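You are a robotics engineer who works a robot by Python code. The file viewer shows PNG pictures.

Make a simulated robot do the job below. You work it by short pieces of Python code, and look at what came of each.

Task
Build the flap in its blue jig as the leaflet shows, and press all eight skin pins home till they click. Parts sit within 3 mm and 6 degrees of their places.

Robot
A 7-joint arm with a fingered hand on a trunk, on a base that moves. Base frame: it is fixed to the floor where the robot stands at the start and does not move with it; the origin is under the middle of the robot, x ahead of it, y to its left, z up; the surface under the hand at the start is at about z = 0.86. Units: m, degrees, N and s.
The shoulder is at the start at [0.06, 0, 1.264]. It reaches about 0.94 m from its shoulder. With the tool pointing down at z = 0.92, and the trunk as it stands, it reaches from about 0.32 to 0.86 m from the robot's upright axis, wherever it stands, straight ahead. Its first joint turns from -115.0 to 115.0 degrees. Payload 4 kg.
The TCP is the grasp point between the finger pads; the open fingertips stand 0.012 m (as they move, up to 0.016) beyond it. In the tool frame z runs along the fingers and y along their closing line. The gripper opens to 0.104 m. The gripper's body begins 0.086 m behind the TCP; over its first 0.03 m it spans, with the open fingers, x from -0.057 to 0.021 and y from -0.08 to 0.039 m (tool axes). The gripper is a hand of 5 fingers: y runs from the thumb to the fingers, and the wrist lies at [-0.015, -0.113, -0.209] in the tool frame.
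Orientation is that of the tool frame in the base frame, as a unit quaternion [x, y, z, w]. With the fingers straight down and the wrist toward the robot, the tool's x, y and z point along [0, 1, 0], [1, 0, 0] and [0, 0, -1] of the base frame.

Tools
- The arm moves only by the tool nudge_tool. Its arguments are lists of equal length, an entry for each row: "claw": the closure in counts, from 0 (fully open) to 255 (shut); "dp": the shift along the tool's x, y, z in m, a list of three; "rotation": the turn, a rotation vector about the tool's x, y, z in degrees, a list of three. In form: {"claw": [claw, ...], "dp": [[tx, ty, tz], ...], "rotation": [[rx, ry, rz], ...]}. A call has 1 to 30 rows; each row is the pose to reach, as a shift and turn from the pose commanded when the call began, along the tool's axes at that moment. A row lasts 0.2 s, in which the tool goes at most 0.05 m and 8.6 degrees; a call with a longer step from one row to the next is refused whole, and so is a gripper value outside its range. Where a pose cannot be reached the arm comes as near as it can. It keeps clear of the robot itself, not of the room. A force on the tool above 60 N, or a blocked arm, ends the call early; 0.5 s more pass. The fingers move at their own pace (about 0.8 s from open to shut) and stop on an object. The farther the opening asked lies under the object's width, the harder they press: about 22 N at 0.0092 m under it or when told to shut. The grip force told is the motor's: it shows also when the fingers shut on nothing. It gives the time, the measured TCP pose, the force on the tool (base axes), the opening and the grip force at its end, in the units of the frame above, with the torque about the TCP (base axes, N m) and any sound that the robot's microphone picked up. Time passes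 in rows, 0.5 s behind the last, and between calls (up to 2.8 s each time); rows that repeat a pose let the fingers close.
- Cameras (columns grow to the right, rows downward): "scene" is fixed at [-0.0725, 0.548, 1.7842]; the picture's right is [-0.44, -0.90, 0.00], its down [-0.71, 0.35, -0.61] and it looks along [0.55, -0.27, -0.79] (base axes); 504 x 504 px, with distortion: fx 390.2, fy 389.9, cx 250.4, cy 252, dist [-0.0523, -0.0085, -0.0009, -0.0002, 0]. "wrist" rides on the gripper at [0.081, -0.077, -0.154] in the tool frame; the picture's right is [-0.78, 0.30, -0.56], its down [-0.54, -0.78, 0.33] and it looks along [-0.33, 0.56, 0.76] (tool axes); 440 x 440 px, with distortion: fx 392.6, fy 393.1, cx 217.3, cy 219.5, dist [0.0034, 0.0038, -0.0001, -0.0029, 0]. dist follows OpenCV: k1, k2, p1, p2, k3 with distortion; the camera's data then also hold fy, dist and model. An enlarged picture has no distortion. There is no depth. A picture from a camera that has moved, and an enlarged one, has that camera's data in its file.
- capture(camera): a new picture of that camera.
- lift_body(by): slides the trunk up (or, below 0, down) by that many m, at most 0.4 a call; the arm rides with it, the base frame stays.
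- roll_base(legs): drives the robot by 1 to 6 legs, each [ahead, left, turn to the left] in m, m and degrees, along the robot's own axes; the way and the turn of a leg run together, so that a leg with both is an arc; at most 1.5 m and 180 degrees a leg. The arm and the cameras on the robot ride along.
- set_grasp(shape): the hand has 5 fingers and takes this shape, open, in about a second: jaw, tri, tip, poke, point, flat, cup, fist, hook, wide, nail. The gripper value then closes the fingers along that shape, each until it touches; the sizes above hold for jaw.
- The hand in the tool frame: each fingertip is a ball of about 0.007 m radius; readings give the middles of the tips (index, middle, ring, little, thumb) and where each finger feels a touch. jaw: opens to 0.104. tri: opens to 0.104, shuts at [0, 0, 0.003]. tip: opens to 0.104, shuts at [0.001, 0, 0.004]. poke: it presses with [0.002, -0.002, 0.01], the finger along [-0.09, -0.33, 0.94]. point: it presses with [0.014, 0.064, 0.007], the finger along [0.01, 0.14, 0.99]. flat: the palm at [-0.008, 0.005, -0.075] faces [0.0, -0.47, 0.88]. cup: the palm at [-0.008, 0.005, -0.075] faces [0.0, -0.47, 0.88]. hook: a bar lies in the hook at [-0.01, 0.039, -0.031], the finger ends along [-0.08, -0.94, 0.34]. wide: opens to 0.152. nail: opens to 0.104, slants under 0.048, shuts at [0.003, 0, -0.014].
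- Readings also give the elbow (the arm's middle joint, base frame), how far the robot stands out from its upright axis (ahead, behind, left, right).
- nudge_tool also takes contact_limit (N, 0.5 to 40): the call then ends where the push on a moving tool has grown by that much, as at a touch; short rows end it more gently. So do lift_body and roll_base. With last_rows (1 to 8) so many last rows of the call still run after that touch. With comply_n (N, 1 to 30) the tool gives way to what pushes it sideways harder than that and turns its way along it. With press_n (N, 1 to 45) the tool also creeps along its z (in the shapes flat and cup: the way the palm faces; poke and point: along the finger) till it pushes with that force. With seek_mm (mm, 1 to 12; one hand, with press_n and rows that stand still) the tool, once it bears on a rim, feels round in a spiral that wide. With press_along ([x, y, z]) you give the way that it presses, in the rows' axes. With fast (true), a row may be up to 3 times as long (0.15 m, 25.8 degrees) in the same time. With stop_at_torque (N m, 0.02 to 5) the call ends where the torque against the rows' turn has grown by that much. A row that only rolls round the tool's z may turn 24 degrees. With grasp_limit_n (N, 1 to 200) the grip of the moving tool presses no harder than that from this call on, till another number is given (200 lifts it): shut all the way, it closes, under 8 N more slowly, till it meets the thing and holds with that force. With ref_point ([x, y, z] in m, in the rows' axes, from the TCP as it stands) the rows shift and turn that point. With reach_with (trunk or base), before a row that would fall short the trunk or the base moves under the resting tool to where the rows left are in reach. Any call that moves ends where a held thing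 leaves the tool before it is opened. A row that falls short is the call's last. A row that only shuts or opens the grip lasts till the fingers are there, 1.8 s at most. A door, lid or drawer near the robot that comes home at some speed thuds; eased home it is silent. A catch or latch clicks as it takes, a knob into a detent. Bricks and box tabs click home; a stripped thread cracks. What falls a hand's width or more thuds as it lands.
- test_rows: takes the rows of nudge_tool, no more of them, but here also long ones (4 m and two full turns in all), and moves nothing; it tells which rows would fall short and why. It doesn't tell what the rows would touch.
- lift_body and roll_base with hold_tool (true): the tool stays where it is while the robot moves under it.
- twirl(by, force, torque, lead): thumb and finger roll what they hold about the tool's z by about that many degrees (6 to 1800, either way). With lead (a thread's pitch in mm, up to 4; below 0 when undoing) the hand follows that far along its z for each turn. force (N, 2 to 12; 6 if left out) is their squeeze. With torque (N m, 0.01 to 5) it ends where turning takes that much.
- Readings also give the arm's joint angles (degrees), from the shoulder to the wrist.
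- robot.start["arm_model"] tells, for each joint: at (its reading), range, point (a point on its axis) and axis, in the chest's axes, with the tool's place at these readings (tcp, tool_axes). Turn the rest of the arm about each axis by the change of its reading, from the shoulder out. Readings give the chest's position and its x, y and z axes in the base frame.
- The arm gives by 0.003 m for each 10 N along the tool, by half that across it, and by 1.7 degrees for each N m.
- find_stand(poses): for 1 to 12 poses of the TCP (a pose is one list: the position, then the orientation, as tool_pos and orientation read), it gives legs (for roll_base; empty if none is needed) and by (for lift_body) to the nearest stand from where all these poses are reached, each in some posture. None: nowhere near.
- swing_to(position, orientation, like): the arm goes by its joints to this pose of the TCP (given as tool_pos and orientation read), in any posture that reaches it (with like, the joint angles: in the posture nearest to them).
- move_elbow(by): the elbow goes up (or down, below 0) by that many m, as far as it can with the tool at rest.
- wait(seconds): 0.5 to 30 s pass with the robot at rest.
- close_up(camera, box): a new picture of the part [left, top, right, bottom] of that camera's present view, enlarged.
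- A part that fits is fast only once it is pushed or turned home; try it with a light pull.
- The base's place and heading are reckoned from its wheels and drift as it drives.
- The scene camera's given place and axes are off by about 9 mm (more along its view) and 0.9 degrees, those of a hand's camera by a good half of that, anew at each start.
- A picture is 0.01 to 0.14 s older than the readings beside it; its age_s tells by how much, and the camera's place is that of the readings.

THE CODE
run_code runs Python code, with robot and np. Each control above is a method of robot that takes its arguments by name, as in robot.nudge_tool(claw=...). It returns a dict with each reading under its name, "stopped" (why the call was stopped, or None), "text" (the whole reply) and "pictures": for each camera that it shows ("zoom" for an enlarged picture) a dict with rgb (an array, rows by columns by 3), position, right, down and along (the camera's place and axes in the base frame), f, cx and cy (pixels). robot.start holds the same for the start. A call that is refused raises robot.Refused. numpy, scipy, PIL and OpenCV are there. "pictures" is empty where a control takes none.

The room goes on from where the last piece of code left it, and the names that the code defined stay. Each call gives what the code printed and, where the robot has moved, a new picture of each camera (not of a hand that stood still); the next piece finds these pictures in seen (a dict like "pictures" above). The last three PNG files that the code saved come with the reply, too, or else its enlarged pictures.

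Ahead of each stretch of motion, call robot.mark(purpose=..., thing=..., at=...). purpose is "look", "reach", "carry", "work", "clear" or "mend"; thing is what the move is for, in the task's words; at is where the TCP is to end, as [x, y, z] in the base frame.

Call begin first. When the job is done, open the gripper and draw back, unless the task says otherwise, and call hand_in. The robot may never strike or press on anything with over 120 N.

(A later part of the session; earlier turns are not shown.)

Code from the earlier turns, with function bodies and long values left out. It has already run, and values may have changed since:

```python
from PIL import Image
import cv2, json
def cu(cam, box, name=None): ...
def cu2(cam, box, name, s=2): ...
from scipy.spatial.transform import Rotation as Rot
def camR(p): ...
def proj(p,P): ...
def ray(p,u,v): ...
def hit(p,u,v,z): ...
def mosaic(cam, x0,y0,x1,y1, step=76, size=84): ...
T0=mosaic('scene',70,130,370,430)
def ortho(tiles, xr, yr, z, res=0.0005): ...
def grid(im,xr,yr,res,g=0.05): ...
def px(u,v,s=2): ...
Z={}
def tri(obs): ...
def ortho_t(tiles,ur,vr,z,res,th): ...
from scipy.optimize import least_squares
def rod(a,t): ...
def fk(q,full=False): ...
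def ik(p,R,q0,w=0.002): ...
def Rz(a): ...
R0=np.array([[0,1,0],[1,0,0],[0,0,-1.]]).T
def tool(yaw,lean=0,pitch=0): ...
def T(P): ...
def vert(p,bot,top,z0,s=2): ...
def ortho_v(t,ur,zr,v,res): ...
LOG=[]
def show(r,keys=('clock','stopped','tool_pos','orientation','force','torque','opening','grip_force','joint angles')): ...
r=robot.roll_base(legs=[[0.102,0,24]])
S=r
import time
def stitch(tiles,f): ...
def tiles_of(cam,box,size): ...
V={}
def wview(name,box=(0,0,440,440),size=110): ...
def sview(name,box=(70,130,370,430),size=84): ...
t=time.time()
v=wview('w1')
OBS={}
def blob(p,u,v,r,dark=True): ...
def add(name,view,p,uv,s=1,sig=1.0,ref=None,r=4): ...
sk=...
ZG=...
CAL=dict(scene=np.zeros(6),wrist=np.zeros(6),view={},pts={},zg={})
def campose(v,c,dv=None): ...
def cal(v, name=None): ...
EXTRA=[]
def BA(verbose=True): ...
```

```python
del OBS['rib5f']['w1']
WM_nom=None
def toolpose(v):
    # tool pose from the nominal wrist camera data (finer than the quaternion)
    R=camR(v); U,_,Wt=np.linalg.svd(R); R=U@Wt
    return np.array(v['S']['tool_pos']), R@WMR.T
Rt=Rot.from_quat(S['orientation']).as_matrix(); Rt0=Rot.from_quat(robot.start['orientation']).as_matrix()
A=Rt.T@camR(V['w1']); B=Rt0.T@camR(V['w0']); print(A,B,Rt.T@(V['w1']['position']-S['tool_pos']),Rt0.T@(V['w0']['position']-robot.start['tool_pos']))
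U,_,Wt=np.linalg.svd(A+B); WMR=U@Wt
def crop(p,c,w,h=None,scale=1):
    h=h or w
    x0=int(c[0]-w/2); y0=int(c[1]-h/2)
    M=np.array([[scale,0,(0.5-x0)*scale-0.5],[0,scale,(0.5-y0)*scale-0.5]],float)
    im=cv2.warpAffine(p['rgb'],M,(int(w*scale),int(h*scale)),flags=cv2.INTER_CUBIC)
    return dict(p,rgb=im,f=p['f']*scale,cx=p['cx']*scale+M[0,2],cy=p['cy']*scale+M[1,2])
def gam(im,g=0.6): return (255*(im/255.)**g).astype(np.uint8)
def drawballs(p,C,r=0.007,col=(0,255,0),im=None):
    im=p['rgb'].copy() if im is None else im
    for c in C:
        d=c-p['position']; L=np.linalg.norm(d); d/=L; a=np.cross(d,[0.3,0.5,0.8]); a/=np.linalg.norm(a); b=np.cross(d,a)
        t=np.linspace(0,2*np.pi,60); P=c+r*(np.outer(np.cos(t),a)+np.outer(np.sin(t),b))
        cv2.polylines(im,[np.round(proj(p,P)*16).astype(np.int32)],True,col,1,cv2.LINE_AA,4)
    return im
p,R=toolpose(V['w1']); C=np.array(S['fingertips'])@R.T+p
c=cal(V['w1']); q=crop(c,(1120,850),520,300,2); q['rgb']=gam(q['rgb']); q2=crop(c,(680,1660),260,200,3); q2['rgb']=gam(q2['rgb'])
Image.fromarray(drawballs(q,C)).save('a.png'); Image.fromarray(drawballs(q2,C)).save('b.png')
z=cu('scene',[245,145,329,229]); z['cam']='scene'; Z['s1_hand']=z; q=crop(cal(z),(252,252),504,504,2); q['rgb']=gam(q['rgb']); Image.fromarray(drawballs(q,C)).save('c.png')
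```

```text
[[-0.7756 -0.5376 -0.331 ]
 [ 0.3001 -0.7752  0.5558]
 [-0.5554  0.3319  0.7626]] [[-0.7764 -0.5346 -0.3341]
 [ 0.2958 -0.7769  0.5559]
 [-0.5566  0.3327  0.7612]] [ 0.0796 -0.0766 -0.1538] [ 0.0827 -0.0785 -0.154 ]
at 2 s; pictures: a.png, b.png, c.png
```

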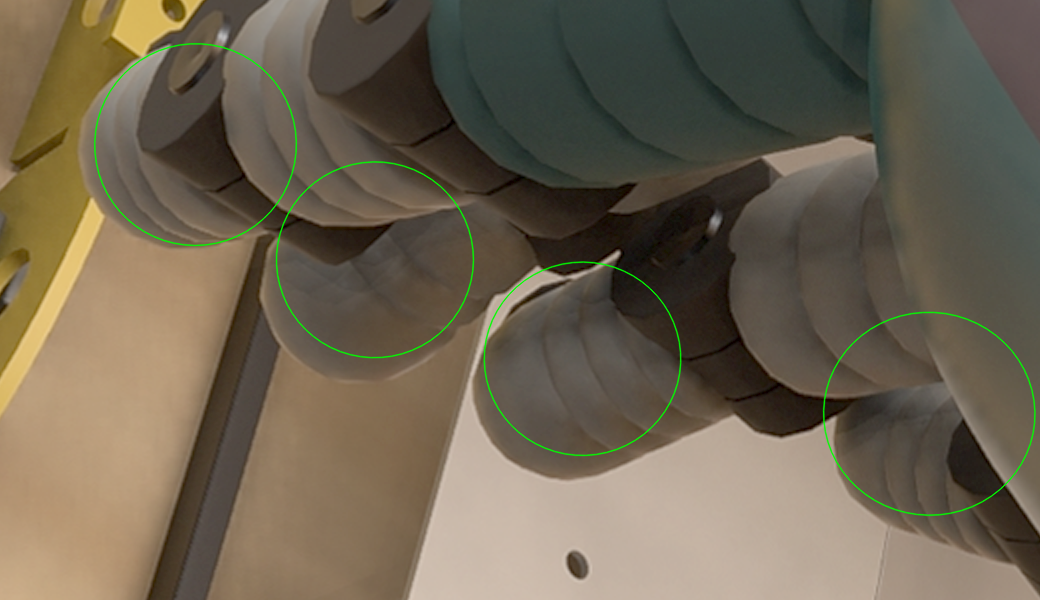

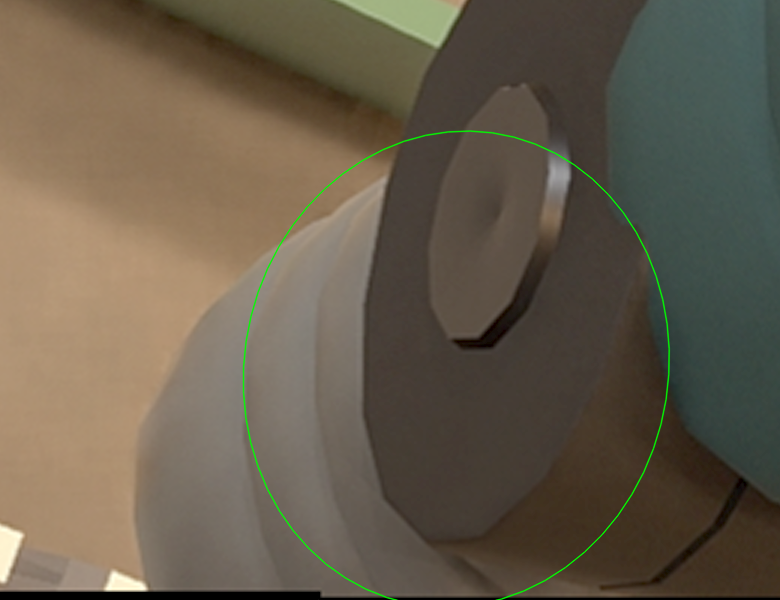

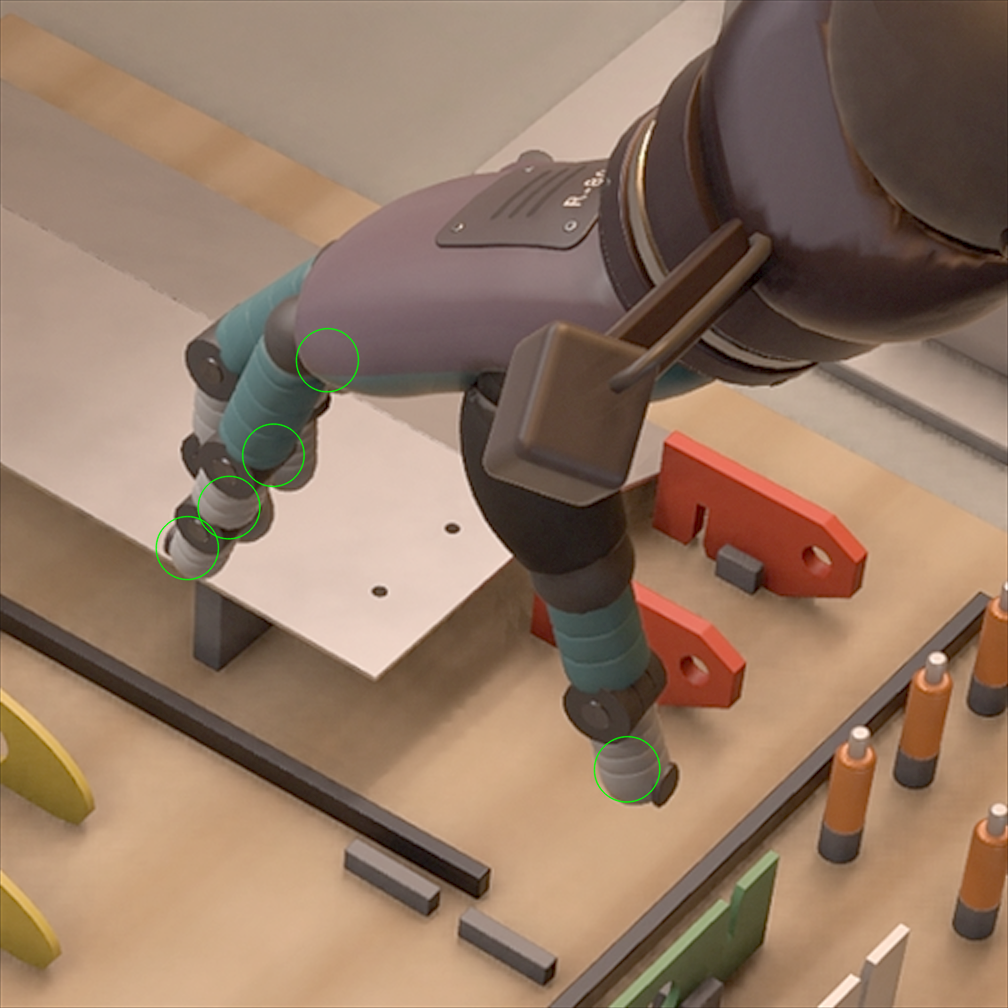

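```python
robot.mark(purpose='reach',thing='silver front spar',at=[0.50,0.14,0.905])
r=robot.set_grasp(shape='tri'); print(r['fingertips'], r['opening'])
r=robot.lift_body(by=-0.09); print(r['text']); S=r
v=wview('w2'); Image.fromarray(v['rgb']).save('a.png')
```

```text
[[0.0086, 0.0574, 0.0035], [-0.0085, 0.0589, 0.0042], [-0.0253, -0.0075, -0.0523], [-0.0361, -0.0087, -0.0556], [-0.0003, -0.059, 0.0026]] 0.1019
clock: 4.4
tool_pos: [0.5574, 0.1597, 1.0041]
orientation: [0.539, 0.842, -0.001, 0.001]
force: [-0.2, 0.8, 0.1]
torque: [0.03, 0.0, 0.01]
opening: 0.1019
grip_force: 0.0
shape: tri
fingertips: [[0.0086, 0.0574, 0.0035], [-0.0085, 0.0589, 0.0042], [-0.0253, -0.0083, -0.0561], [-0.0359, -0.0076, -0.0622], [0.0, -0.0597, 0.0014]]
joint angles: [20.8, 19.6, 6.5, 126.6, -73.8, -7.3, 60.5]
elbow: [0.2727, 0.0514, 1.5027]
trunk travel left (down, up): [-0.754, 0.236]
robot x, y, heading: [0.1032, 0.0178, 25.2]
stands out: [0.552, 0.276, 0.276, 0.276]
chest position: [0.0995, 0.0211, 1.1729]
chest axes: [[0.9073, 0.4205, -0.001], [-0.4205, 0.9073, -0.0003], [0.0008, 0.0007, 1.0]]
at 4 s; pictures: scene, wrist, a.png
```

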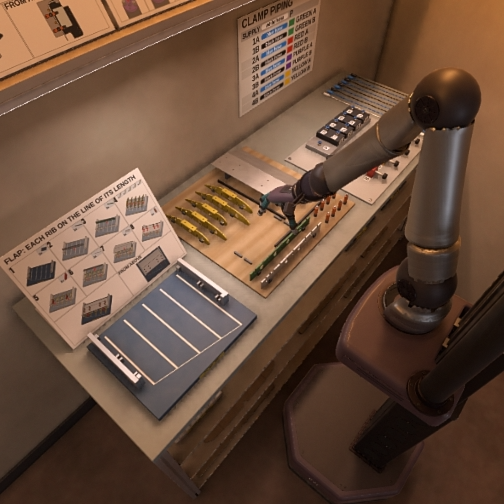

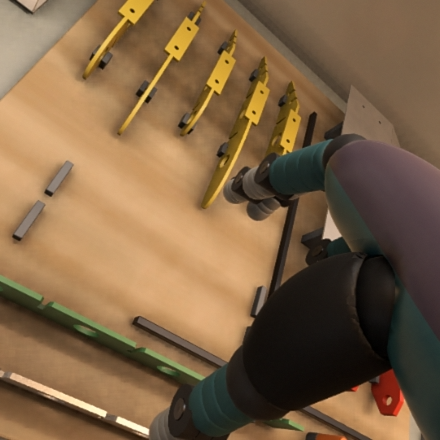

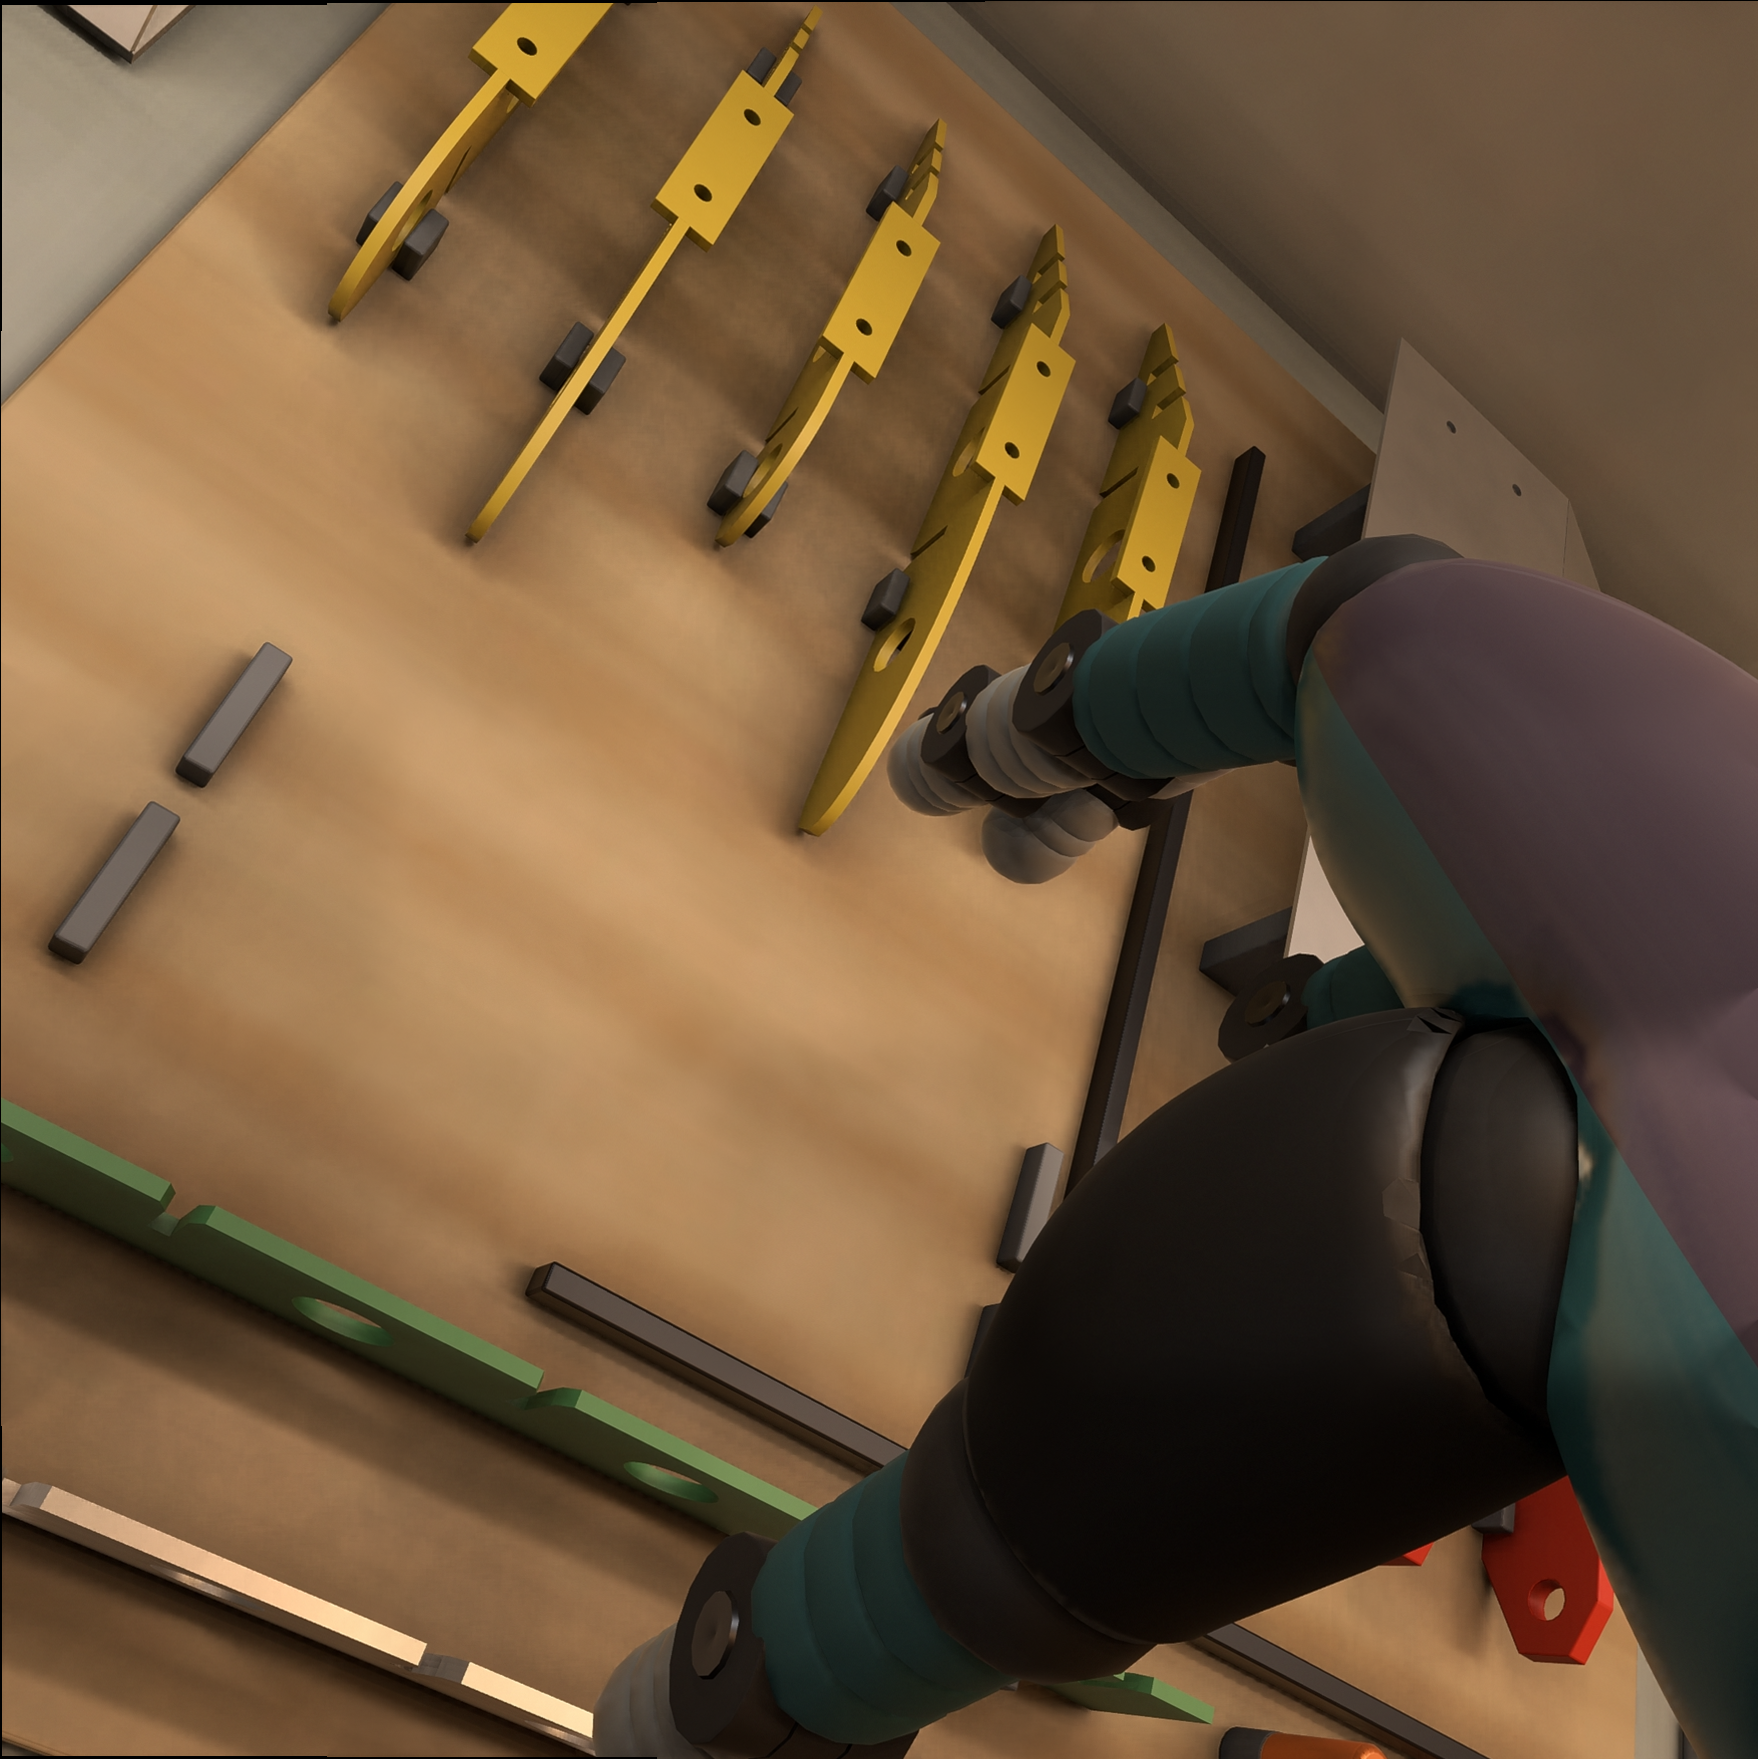

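```python
def orth(R): U,_,Wt=np.linalg.svd(R); return U@Wt
WMP=np.array([0.081,-0.077,-0.154])
def toolmeas(v):
    Rc=orth(camR(v))@WMR.T; pc=v['position']-Rc@WMP
    Rr=Rot.from_quat(v['S']['orientation']).as_matrix(); pr=np.array(v['S']['tool_pos'])
    return (pc+pr)/2, orth(Rc+Rr)
for w in ['w0','w1','w2']:
    v=V[w]; Rc=orth(camR(v))@WMR.T; print(w,v['position']-Rc@WMP,v['S']['tool_pos'],np.degrees(Rot.from_matrix(Rc@R0.T).as_rotvec()),np.degrees(Rot.from_matrix(Rot.from_quat(v['S']['orientation']).as_matrix()@R0.T).as_rotvec()))
def mount(c): return WMP+WMR@c[3:], WMR@Rot.from_rotvec(c[:3]).as_matrix()
def tpose(v,dv=None):
    if 'tm' not in v: v['tm']=toolmeas(v)
    p,R=v['tm']
    if dv is not None: p=p+dv[3:]; R=Rot.from_rotvec(dv[:3]).as_matrix()@R
    return p,R
def campose(v,c,dv=None):
    if v['cam']=='scene':
        R=orth(camR(v)); return v['position']+R@c[3:], R@Rot.from_rotvec(c[:3]).as_matrix()
    p,R=tpose(v,dv); mp,mR=mount(c); return p+R@mp, R@mR
REL=[('w1','w2',np.array([0,0,-0.09]),0.0003,0.08)]
TIPS=[]  # view, finger, xn, yn
def addtip(view,p,fi,pts,s=1):
    for q in pts:
        u,v=px(*q,s); TIPS.append((view,fi,(u-p['cx'])/p['f'],(v-p['cy'])/p['f']))
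addtip('w2',V['w2'],1,[(982,840),(995,871),(1028,884),(1060,872)]); addtip('w2',V['w2'],0,[(887,770),(893,745),(900,798),(933,815)]); addtip('w2',V['w2'],4,[(593,1720),(599,1685),(615,1658)])
addtip('w1',V['w1'],2,[(1097,893),(1110,926),(1143,939)]); addtip('w1',V['w1'],3,[(1277,918),(1287,945)])
def BA(verbose=True,nfev=25):
    pts=[k for k in OBS if len(OBS[k])>=2 or any(k in g for g in ZG.values())]
    views=sorted({w for k in pts for w in OBS[k] if V[w]['cam']=='wrist'}); gs=list(ZG)
    X0=[]
    for k in pts:
        if k in CAL['pts']: X0.append(CAL['pts'][k]); continue
        w=list(OBS[k])[0]; p,R=campose(V[w],CAL[V[w]['cam']]); d=R@np.r_[OBS[k][w][:2],1]; X0.append(p+d*(0.9-p[2])/d[2])
    x0=np.r_[CAL['scene'],CAL['wrist'],np.concatenate([CAL['view'].get(w,np.zeros(6)) for w in views]),[CAL['zg'].get(g,0.9) for g in gs],np.ravel(X0)]
    nv=len(views); o1=12+6*nv; o2=o1+len(gs)
    byv={}
    for i,k in enumerate(pts):
        for w,o in OBS[k].items(): byv.setdefault(w,[]).append((i,)+o)
    byv={w:np.array(a) for w,a in byv.items()}
    tc=np.array([V[w]['S']['fingertips'][fi] for w,fi,_,_ in TIPS]); td=np.array([[a,b,1] for _,_,a,b in TIPS]); td/=np.linalg.norm(td,axis=1)[:,None]
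    def f(x,rep=False):
        X=x[o2:].reshape(-1,3); r=[x[:3]/np.radians(0.7),x[3:6]/[0.007,0.007,0.02],x[6:9]/np.radians(0.4),x[9:12]/[0.004,0.004,0.008]]
        dv={w:x[12+6*j:18+6*j] for j,w in enumerate(views)}
        for w in views:
            s=np.r_[np.radians([0.12]*3),[0.0008]*3]
            if w=='w0': s=np.r_[np.radians([0.12,0.12,0.4]),0.003,0.003,0.0008]
            r.append(dv[w]/s)
        for a,b,d,sp,sr in REL:
            pa,Ra=tpose(V[a],dv[a]); pb,Rb=tpose(V[b],dv[b]); r.append((pb-pa-d)/sp); r.append(Rot.from_matrix(Rb@Ra.T).as_rotvec()/np.radians(sr))
        mp,mR=mount(x[6:12]); e=np.linalg.norm(np.cross((tc-mp)@mR,td),axis=1)-0.007; r.append(e/0.0007)
        if rep: print('tips mm',(e*1000).round(1))
        for w,a in byv.items():
            p,R=campose(V[w],x[:6]) if V[w]['cam']=='scene' else campose(V[w],x[6:12],dv[w])
            q=(X[a[:,0].astype(int)]-p)@R; e=(q[:,:2]/q[:,2:]-a[:,1:3])/a[:,3:4]; r.append(e.ravel())
            if rep:
                n=np.linalg.norm(e,axis=1); print(w,'rms',n.mean().round(2),[(pts[int(a[i,0])],e[i].round(1)) for i in np.where(n>2.5)[0]])
        for j,g in enumerate(gs):
            r.append(np.array([(X[pts.index(k),2]-x[o1+j])/0.0002 for k in ZG[g] if k in pts]))
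        for fn in EXTRA: r.append(fn(x,dict(zip(pts,X)),dict(zip(gs,x[o1:o2]))))
        return np.concatenate(r)
    s=least_squares(f,x0,loss='soft_l1',f_scale=2.0,x_scale=0.001,max_nfev=nfev); x=s.x
    CAL['scene']=x[:6]; CAL['wrist']=x[6:12]
    for j,w in enumerate(views): CAL['view'][w]=x[12+6*j:18+6*j]
    CAL['zg']=dict(zip(gs,x[o1:o2])); CAL['pts'].update(dict(zip(pts,x[o2:].reshape(-1,3))))
    if verbose:
        f(x,True); sd=np.sqrt(np.diag(np.linalg.inv(s.jac.T@s.jac)))
        print('scene',np.degrees(x[:3]),x[3:6]*1000); print('wrist',np.degrees(x[6:9]),x[9:12]*1000,'sd',np.degrees(sd[6:9]),sd[9:12]*1000)
        for w in views: print(w,np.degrees(CAL['view'][w][:3]).round(2),(CAL['view'][w][3:]*1000).round(1))
        print({g:round(float(z),4) for g,z in CAL['zg'].items()},sd[o1:o2])
for k,q in {'rib1f':(527,46),'rib2r':(752,117),'rib2f':(703,193),'rib3r':(904,248),'rib3f':(864,327),'rib4r':(1044,368),'rib4f':(1012,450),'rib5r':(1173,480),'rib5f':(1149,563)}.items(): add(k,'w2',V['w2'],q,1,0.5,'dark',9)
add('sk1f','w2',V['w2'],(1452,426),1,0.7,'dark',6); add('sk1r','w2',V['w2'],(1517,489),1,0.7,'dark',6); add('skc_ff','w2',V['w2'],(1402,339),1,1.5)
add('g2a','w2',V['w2'],(164,1199),1,1.5); add('g3a','w2',V['w2'],(537,1388),1,1.5); add('s3a','w2',V['w2'],(421,1664),1,1.5); add('gR','w2',V['w2'],(1213,1723),1,3)
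BA()
for k in ['rib1r','rib1f','rib5r','rib5f','sk1f','sk5f','skc_fn','skc_ff','skc_bn','p1','p4','p5','gR','sR','g2a','g3a','g4a','s3a','s4a']: print(k,T(CAL['pts'][k]))
```

```text
w0 [ 0.4754 -0.0643  1.0919] [0.4769, -0.0658, 1.0918] [-0.0272 -0.0526 -0.1216] [0. 0. 0.]
w1 [0.5561 0.1609 1.0936] [0.5552, 0.1618, 1.0939] [-0.0663 -0.0239 24.8715] [-0.0817 -0.0817 24.7499]
w2 [0.5563 0.1625 1.0041] [0.5574, 0.1597, 1.0041] [-0.0429 -0.011  24.7638] [-0.1634  0.     24.7499]
tips mm [-0.2  0.5  0.5  0.2 -0.3 -0.4 -0.5 -0.5  0.3  0.7  0.9  0.3  0.7  0.3 -0.6 -0.7]
s0 rms 0.37 []
w1 rms 0.3 []
w2 rms 0.31 []
w0 rms 0.27 []
scene [ 0.3043 -0.583  -1.4101] [  5.3579  -4.8334 -39.8963]
wrist [-0.2328 -0.4095 -0.3212] [0.5787 1.0177 6.8637] sd [0.1633 0.1389 0.1793] [0.5417 0.6812 2.0679]
w0 [-0.05 -0.04  0.37] [3.  1.3 0.6]
w1 [-0.    0.07 -0.08] [ 0.4 -0.1 -0.2]
w2 [ 0.03  0.01 -0.02] [-0.6  0.  -0.5]
{'top': 0.9033, 'skin': 0.9093, 'pin': 0.9139, 'board': 0.8671} [0.0022 0.0023 0.0023 0.0028]
rib1r [0.8448 0.0455 0.9034]
rib1f [0.8109 0.0447 0.9034]
rib5r [ 0.8495 -0.1467  0.9033]
rib5f [ 0.8156 -0.1475  0.9033]
sk1f [ 0.9642 -0.2375  0.9093]
sk5f [ 0.7048 -0.2442  0.9093]
skc_fn [ 0.6841 -0.2173  0.9093]
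skc_ff [ 0.9823 -0.2094  0.9093]
skc_bn [ 0.6862 -0.3053  0.9093]
p1 [ 0.5685 -0.2846  0.9138]
p4 [ 0.5714 -0.3989  0.9139]
p5 [ 0.5236 -0.2859  0.9139]
gR [ 0.5628 -0.2419  0.9033]
sR [ 0.5209 -0.2429  0.9033]
g2a [ 0.5577 -0.0231  0.9033]
g3a [ 0.5592 -0.088   0.9033]
g4a [ 0.5611 -0.153   0.9033]
s3a [ 0.5173 -0.0892  0.9033]
s4a [ 0.5187 -0.1542  0.9033]
at 4 s; pictures: none, as the robot has not moved
```

```python
YAW=25.45; RT=Rz(YAW)
def B_(P): return (RT@np.asarray(P,float).T).T
def T(P): return (RT.T@np.asarray(P,float).T).T
for k in ['rib1r','rib1f','rib2f','rib3f','rib4f','rib5r','rib5f','sk1f','sk1r','sk5f','sk5r','skc_fn','skc_ff','skc_bn','p1','p4','p5','p8','gR','sR','g2a','g3a','g4a','s3a','s4a']: print(k,T(CAL['pts'][k]))
for k in Z:
    if k.startswith('s'): Z[k]['cam']='scene'
s0=cal(V['s0'])
jr=cal(Z['s_jr']); jl=cal(Z['s_jl'])
for zj in [0.872,0.878,0.884]:
    print(zj,T(hit(jr,*px(143,357),zj)),T(hit(jl,*px(311,200),zj)),T(hit(jr,*px(920,951),zj)),T(hit(jl,*px(888,755),zj)))
q=crop(s0,proj(s0,B_([0.62,0.30,0.878]))[0],1150,1100,1); Image.fromarray(gam(q['rgb'],0.7)).save('a.png'); Z['jig']=q
```

```text
rib1r [0.8457 0.0241 0.9034]
rib1f [0.8117 0.0242 0.9034]
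rib2f [ 0.8117 -0.0239  0.9034]
rib3f [ 0.8117 -0.0719  0.9033]
rib4f [ 0.8116 -0.12    0.9033]
rib5r [ 0.8455 -0.1681  0.9033]
rib5f [ 0.8116 -0.1681  0.9033]
sk1f [ 0.9578 -0.2618  0.9093]
sk1r [ 0.9578 -0.2959  0.9093]
sk5f [ 0.6984 -0.262   0.9093]
sk5r [ 0.6984 -0.2961  0.9093]
skc_fn [ 0.6783 -0.2346  0.9093]
skc_ff [ 0.9767 -0.2341  0.9093]
skc_bn [ 0.6782 -0.3226  0.9093]
p1 [ 0.5612 -0.2989  0.9138]
p4 [ 0.5611 -0.4132  0.9139]
p5 [ 0.5162 -0.299   0.9139]
p8 [ 0.5161 -0.4131  0.9139]
gR [ 0.5565 -0.2561  0.9033]
sR [ 0.5146 -0.256   0.9033]
g2a [ 0.557  -0.0372  0.9033]
g3a [ 0.5568 -0.1021  0.9033]
g4a [ 0.557  -0.1672  0.9033]
s3a [ 0.5149 -0.1022  0.9033]
s4a [ 0.5147 -0.1673  0.9033]
0.872 [0.7367 0.1691 0.872 ] [0.7369 0.4314 0.872 ] [0.4837 0.169  0.872 ] [0.541  0.4317 0.872 ]
0.878 [0.733  0.1714 0.878 ] [0.7332 0.432  0.878 ] [0.4817 0.1714 0.878 ] [0.5385 0.4324 0.878 ]
0.884 [0.7293 0.1738 0.884 ] [0.7295 0.4327 0.884 ] [0.4796 0.1737 0.884 ] [0.536  0.4331 0.884 ]
at 4 s; pictures: a.png
```

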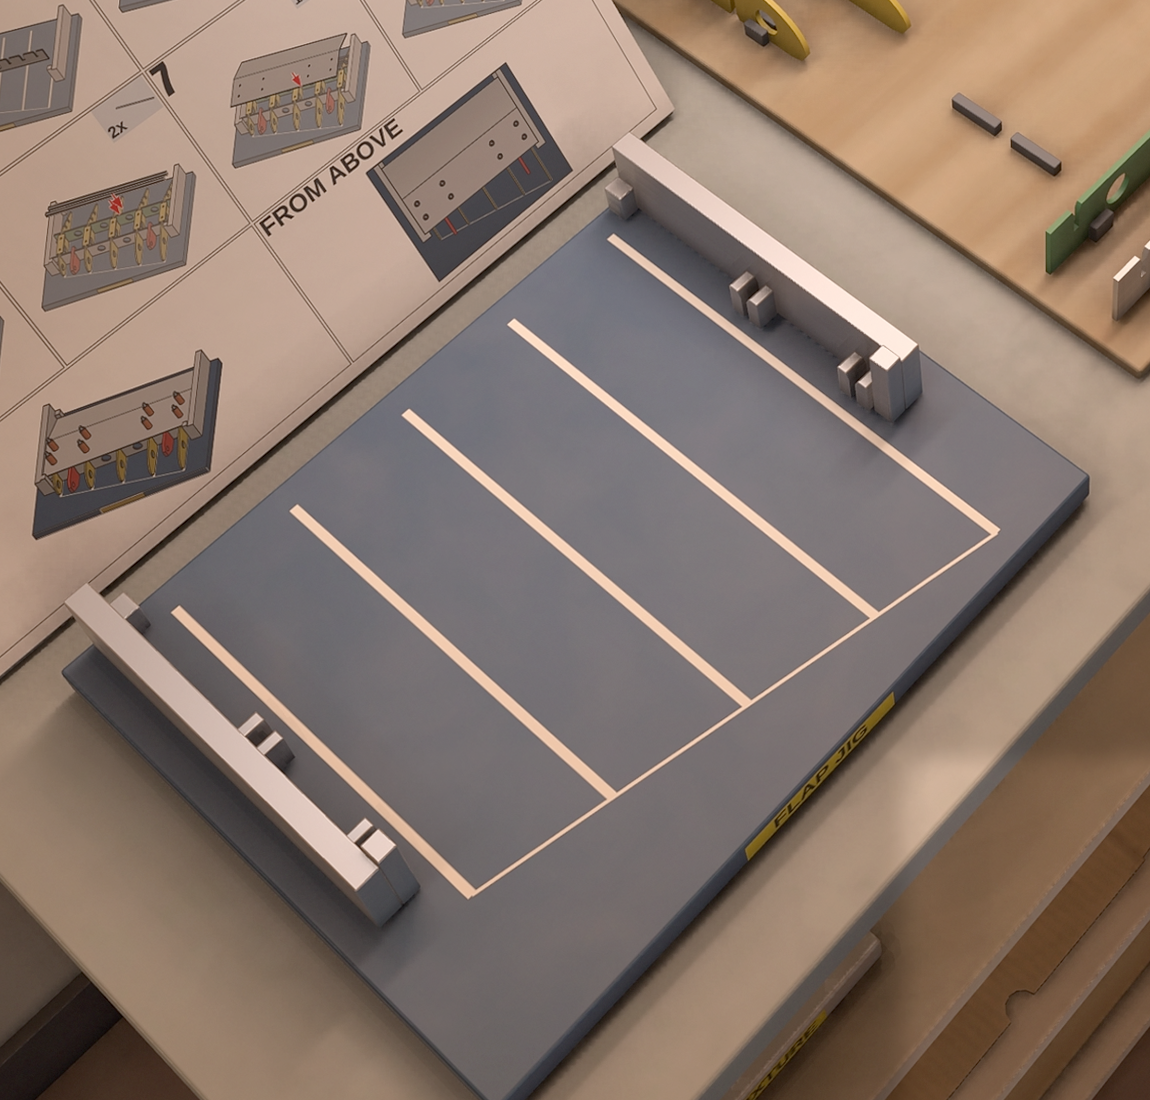

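```python
zj=0.880
def vert(p,bot,top,z0,s=2):
    B=hit(p,*px(*bot,s),z0); d=ray(p,*px(*top,s)); c=p['position']
    t=((B-c)[:2]@d[:2])/(d[:2]@d[:2]); X=c+t*d
    return T(B), round(float(X[2]-z0)*1000,1), round(float(np.linalg.norm((X-B)[:2]))*1000,1)
q=crop(jr,px(640,630),130,130,8); Image.fromarray(gam(q['rgb'],0.6)).save('a.png'); Z['jrf']=q
q=crop(jr,px(420,480),130,130,8); Image.fromarray(gam(q['rgb'],0.6)).save('b.png'); Z['jrr']=q
q=crop(jr,px(190,240),130,130,8); Image.fromarray(gam(q['rgb'],0.6)).save('c.png'); Z['jrb']=q
print('wall',vert(jr,(768,670),(762,573),zj), vert(jr,(736,703),(727,608),zj))
print('post',vert(jr,(707,730),(704,627),zj))
print('wall L',vert(jl,(708,818),(660,747),zj),vert(jl,(787,742),(739,658),zj))
```

```text
wall (array([0.5555, 0.1398, 0.88  ]), 42.2, 0.2) (array([0.5553, 0.1512, 0.88  ]), 41.7, 0.3)
post (array([0.5556, 0.1608, 0.88  ]), 45.0, 1.4)
wall L (array([0.5562, 0.4652, 0.88  ]), 42.3, 0.3) (array([0.5558, 0.4443, 0.88  ]), 47.5, 0.2)
at 4 s; pictures: a.png, b.png, c.png
```

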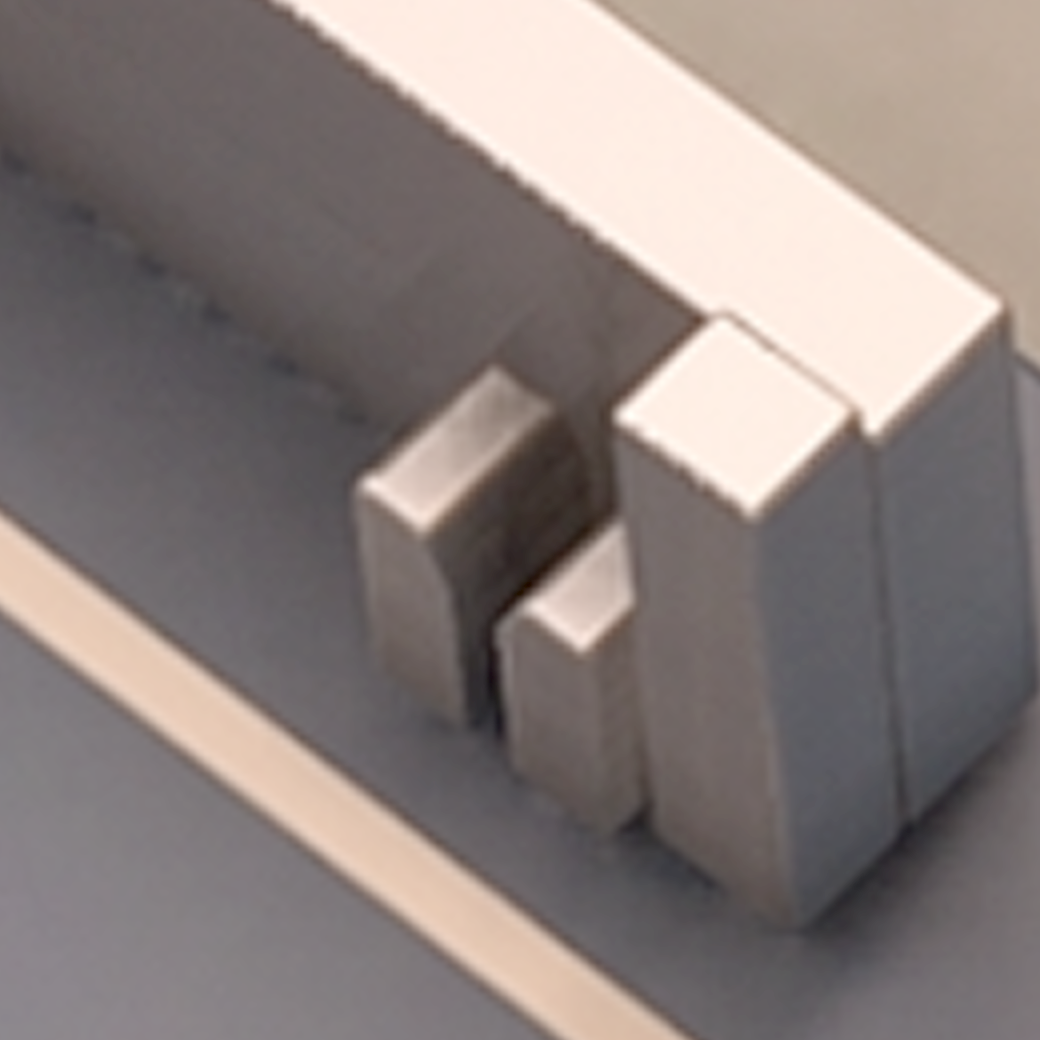

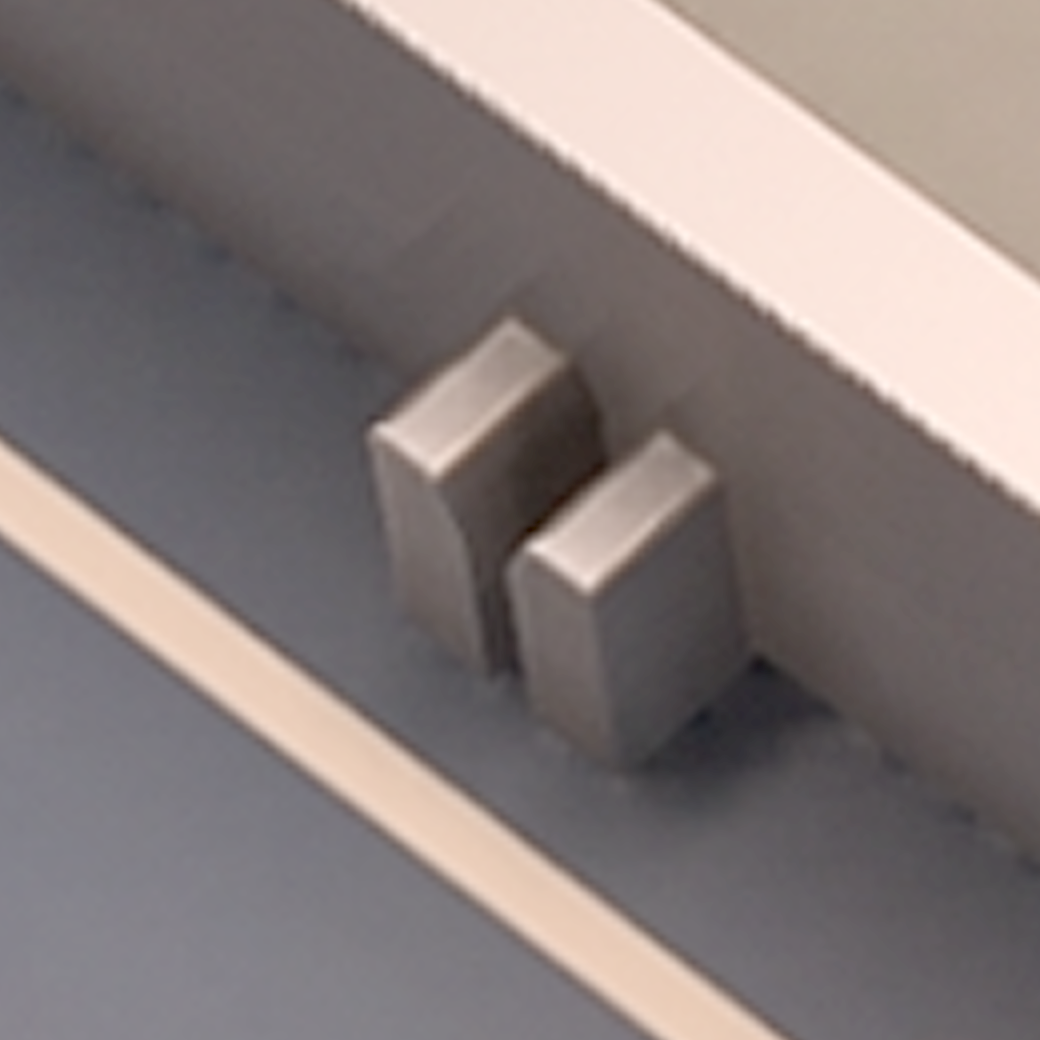

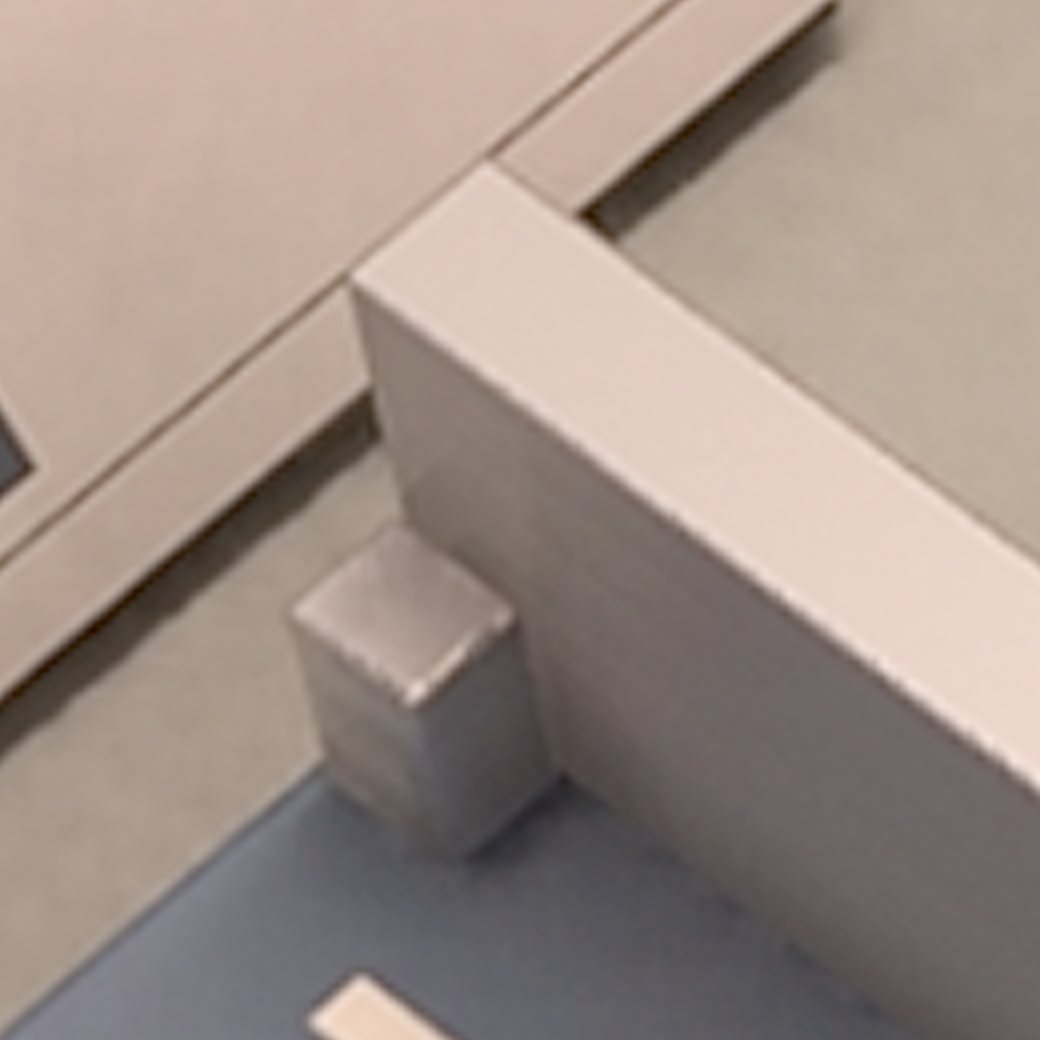

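```python
def hitT(p,uv,axis,val,s=1):
    d=T(ray(p,*px(*uv,s))); c=T(p['position']); return c+d*(val-c[axis])/d[axis]
a=Z['jrf']; b=Z['jrr']; c=Z['jrb']
print('front slot bottoms',[hitT(a,q,2,zj) for q in [(380,672),(466,730),(520,778),(612,835),(655,835),(793,932)]])
print('rear slot bottoms',[hitT(b,q,2,zj) for q in [(400,617),(488,678),(533,718),(620,772),(755,655)]])
print('rear block',[hitT(c,q,2,zj) for q in [(460,862),(560,775),(330,780)]])
vf=0.1625
print('front tops',[hitT(a,q,1,vf) for q in [(358,485),(421,537),(452,585),(497,632),(521,610),(581,657)]])
print('rear tops',[hitT(b,q,1,vf) for q in [(371,428),(433,483),(465,528),(507,572),(528,549),(589,598)]])
print('post top',[hitT(a,q,1,0.1608) for q in [(614,411),(752,522)]],'rear blk top',[hitT(c,q,1,0.1608) for q in [(290,610),(415,708)]])
print('wall top',[hitT(c,q,2,zj+0.042) for q in [(352,277),(490,160)]],[hitT(a,q,2,zj+0.042) for q in [(874,443),(1005,305)]])
print('left wall top',[hitT(jl,q,2,zj+0.042,2) for q in [(94,188),(137,150),(660,747),(700,707)]])
print('left slot tops',[hitT(jl,q,2,zj+0.022,2) for q in [(467,401),(481,414),(505,437),(518,450),(680,606),(694,620)]])
sp=cal(Z['s_spar'])
print('silver near face',[hitT(sp,q,0,0.5147,2) for q in [(262,808),(260,887),(306,765),(325,745),(388,682),(413,659),(473,594),(491,578),(631,435),(648,419),(781,284),(796,268),(850,213),(872,193),(924,140),(939,124),(973,90),(953,178)]])
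print('silver far top',[hitT(sp,q,2,0.9033,2) for q in [(253,803),(965,85)]])
```

```text
front slot bottoms [array([0.5858, 0.1638, 0.88  ]), array([0.5793, 0.1634, 0.88  ]), array([0.5747, 0.1637, 0.88  ]), array([0.5681, 0.1631, 0.88  ]), array([0.5662, 0.1615, 0.88  ]), array([0.5557, 0.1611, 0.88  ])]
rear slot bottoms [array([0.6562, 0.1637, 0.88  ]), array([0.6492, 0.1634, 0.88  ]), array([0.6451, 0.1637, 0.88  ]), array([0.6385, 0.1631, 0.88  ]), array([0.6381, 0.1519, 0.88  ])]
rear block [array([0.7336, 0.1605, 0.88  ]), array([0.7337, 0.1519, 0.88  ]), array([0.7442, 0.1614, 0.88  ])]
front tops [array([0.5872, 0.1625, 0.8977]), array([0.5823, 0.1625, 0.8971]), array([0.5801, 0.1625, 0.8942]), array([0.5767, 0.1625, 0.8926]), array([0.5744, 0.1625, 0.8974]), array([0.5698, 0.1625, 0.8972])]
rear tops [array([0.6573, 0.1625, 0.898 ]), array([0.6523, 0.1625, 0.897 ]), array([0.65  , 0.1625, 0.8944]), array([0.6467, 0.1625, 0.8929]), array([0.6444, 0.1625, 0.8977]), array([0.6394, 0.1625, 0.8973])]
post top [array([0.5667, 0.1608, 0.9248]), array([0.5563, 0.1608, 0.9239])] rear blk top [array([0.7449, 0.1608, 0.8966]), array([0.734 , 0.1608, 0.8962])]
wall top [array([0.744 , 0.1517, 0.922 ]), array([0.7441, 0.1401, 0.922 ])] [array([0.5554, 0.1517, 0.922 ]), array([0.5559, 0.1402, 0.922 ])]
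left wall top [array([0.744 , 0.4653, 0.922 ]), array([0.7445, 0.454 , 0.922 ]), array([0.5564, 0.4654, 0.922 ]), array([0.5565, 0.4551, 0.922 ])]
left slot tops [array([0.6549, 0.4422, 0.902 ]), array([0.6503, 0.4421, 0.902 ]), array([0.6422, 0.4421, 0.902 ]), array([0.6378, 0.4421, 0.902 ]), array([0.5852, 0.4421, 0.902 ]), array([0.5806, 0.4422, 0.902 ])]
silver near face [array([0.5147, 0.0456, 0.9051]), array([0.5147, 0.0447, 0.8699]), array([0.5147, 0.029 , 0.9043]), array([0.5147, 0.0218, 0.9046]), array([ 0.5147, -0.0026,  0.9041]), array([ 0.5147, -0.0125,  0.903 ]), array([ 0.5147, -0.0362,  0.9049]), array([ 0.5147, -0.0435,  0.9038]), array([ 0.5147, -0.1015,  0.9041]), array([ 0.5147, -0.1088,  0.9035]), array([ 0.5147, -0.167 ,  0.9033]), array([ 0.5147, -0.1736,  0.9037]), array([ 0.5147, -0.1981,  0.9037]), array([ 0.5147, -0.2085,  0.9025]), array([ 0.5147, -0.2328,  0.9026]), array([ 0.5147, -0.2398,  0.903 ]), array([ 0.5147, -0.2561,  0.9027]), array([ 0.5147, -0.2557,  0.8677])]
silver far top [array([0.5179, 0.0449, 0.9033]), array([ 0.5171, -0.2557,  0.9033])]
at 4 s; pictures: none, as the robot has not moved
```

```python
from scipy.spatial.transform import Slerp
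# All planning in bench coordinates (u ahead, v left, z up)
def estpose(name):
    p,R=tpose(V[name],CAL['view'].get(name)); return T(p),RT.T@R
POSE=list(estpose('w2')); CLAW=0
def readpose(r): return T(r['tool_pos']), RT.T@Rot.from_quat(r['orientation']).as_matrix()
def rpy(R): return np.degrees(Rot.from_matrix(R).as_rotvec())
def plan(wps,v=0.035,w=6.5,blend=0.03,ease=True,start=None):
    # wps: (p,R,claw); returns a list of (p,R,claw) rows
    st=start or (POSE[0],POSE[1],CLAW)
    P=[np.array(st[0])]+[np.array(x[0],float) for x in wps]; Rs=[st[1]]+[x[1] for x in wps]; C=[st[2]]+[x[2] for x in wps]
    L=[max(np.linalg.norm(P[i+1]-P[i])/(wps[i][3] if len(wps[i])>3 else v),np.linalg.norm(rpy(Rs[i+1]@Rs[i].T))/w,1e-3) for i in range(len(wps))]
    s=np.r_[0,np.cumsum(L)]; tot=s[-1]
    ss=np.linspace(0,tot,400); PP=np.array([np.interp(ss,s,np.array(P)[:,k]) for k in range(3)]).T
    k=int(min(150,blend/v/tot*400/2)) if len(wps)>1 else 0
    if k>0:
        pad=np.vstack([2*PP[0]-PP[k:0:-1],PP,2*PP[-1]-PP[-2:-k-2:-1]]); PP=np.array([np.convolve(pad[:,j],np.ones(2*k+1)/(2*k+1),'valid') for j in range(3)]).T
    if ease and tot>1.0:
        n=int(np.ceil(tot+1.2)); wt=np.ones(n); wt[0]=0.5; wt[-1]=0.35
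        if n>4: wt[-2]=0.8
    else: n=max(1,int(np.ceil(tot-1e-6))); wt=np.ones(n)
    t=np.minimum(np.cumsum(wt)/wt.sum()*tot,tot); sl=Slerp(s,Rot.from_matrix(np.array(Rs)))
    return [(np.array([np.interp(x,ss,PP[:,j]) for j in range(3)]),sl(x).as_matrix(),int(round(np.interp(x,s,C)))) for x in t]
def rows_of(rows):
    p0,R_=POSE
    return dict(claw=[int(r[2]) for r in rows],dp=[(R_.T@(r[0]-p0)).tolist() for r in rows],rotation=[rpy(R_.T@r[1]).tolist() for r in rows])
def brief(r):
    p,R=readpose(r)
    print('t',r['clock'],'| stopped:',r['stopped'],'| read-est mm',((p-POSE[0])*1000).round(1),'deg',rpy(R@POSE[1].T).round(2),'| at',POSE[0],'| F',T(r['force']).round(1),'M',T(r['torque']).round(2),'| open',r['opening'],'grip',r['grip_force'])
    ex=[l for l in r['text'].split('\n') if not l.startswith(('clock','tool_pos','orientation','force:','torque:','opening','grip_force','shape','elbow','trunk','robot x','stands','chest'))]
    print('   ',' | '.join(ex))
def run(rows,**kw):
    global S,CLAW
    for i in range(0,len(rows),30):
        ch=rows[i:i+30]; r=robot.nudge_tool(**rows_of(ch),**kw); S=r; CLAW=ch[-1][2]
        LOG.append(dict(S={k:r[k] for k in r if k!='pictures'},target=ch[-1],kw=kw))
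        if r['stopped'] or any(k in kw for k in('press_n','comply_n')): POSE[:]=readpose(r)
        else: POSE[:]=[ch[-1][0].copy(),ch[-1][1].copy()]
        brief(r)
        if r['stopped']: break
    return r
def go(wps,v=0.035,w=6.5,blend=0.03,ease=True,**kw): return run(plan(wps,v,w,blend,ease),**kw)
def test(rows):
    for i in range(0,1):
        step=max(1,int(np.ceil(len(rows)/30))); rr=rows[::-1][::step][::-1]; print(robot.test_rows(**rows_of(rr))['text'])
def mark(purpose,thing,at): robot.mark(purpose=purpose,thing=thing,at=[round(float(x),4) for x in B_(at)])
print(POSE, rpy(POSE[1]@R0.T))
mark('reach','silver front spar',[0.5165,-0.1055,0.8835])
r=go([((0.5165,-0.1055,0.935),tool(0),190)],v=0.025)
v=wview('w3'); Image.fromarray(v['rgb']).save('a.png')
```

```text
[array([ 0.5715, -0.0935,  1.0036]), array([[ 0.0124,  0.9999, -0.0002],
       [ 0.9999, -0.0124, -0.0012],
       [-0.0012, -0.0002, -1.    ]])] [-0.069   0.0093 -0.7112]
t 6.5 | stopped: None | read-est mm [ 0.8 -0.6  0.3] deg [-0.03  0.26 -0.03] | at [ 0.5165 -0.1055  0.935 ] | F [-0.6  0.2 -0.1] M [-0.01 -0.    0.03] | open 0.0267 grip 0.1
    fingertips: [[0.0088, 0.0204, 0.0039], [-0.0089, 0.0204, 0.0041], [-0.0253, -0.007, -0.0546], [-0.0366, -0.0079, -0.062], [-0.0005, -0.0211, 0.0023]] | joint angles: [7.2, 29.4, -15.0, 135.4, -43.8, -27.0, 28.0] | joints allow a turn about the tool's z of: [240.0, -330.0]
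at 7 s; pictures: scene, wrist, a.png
```

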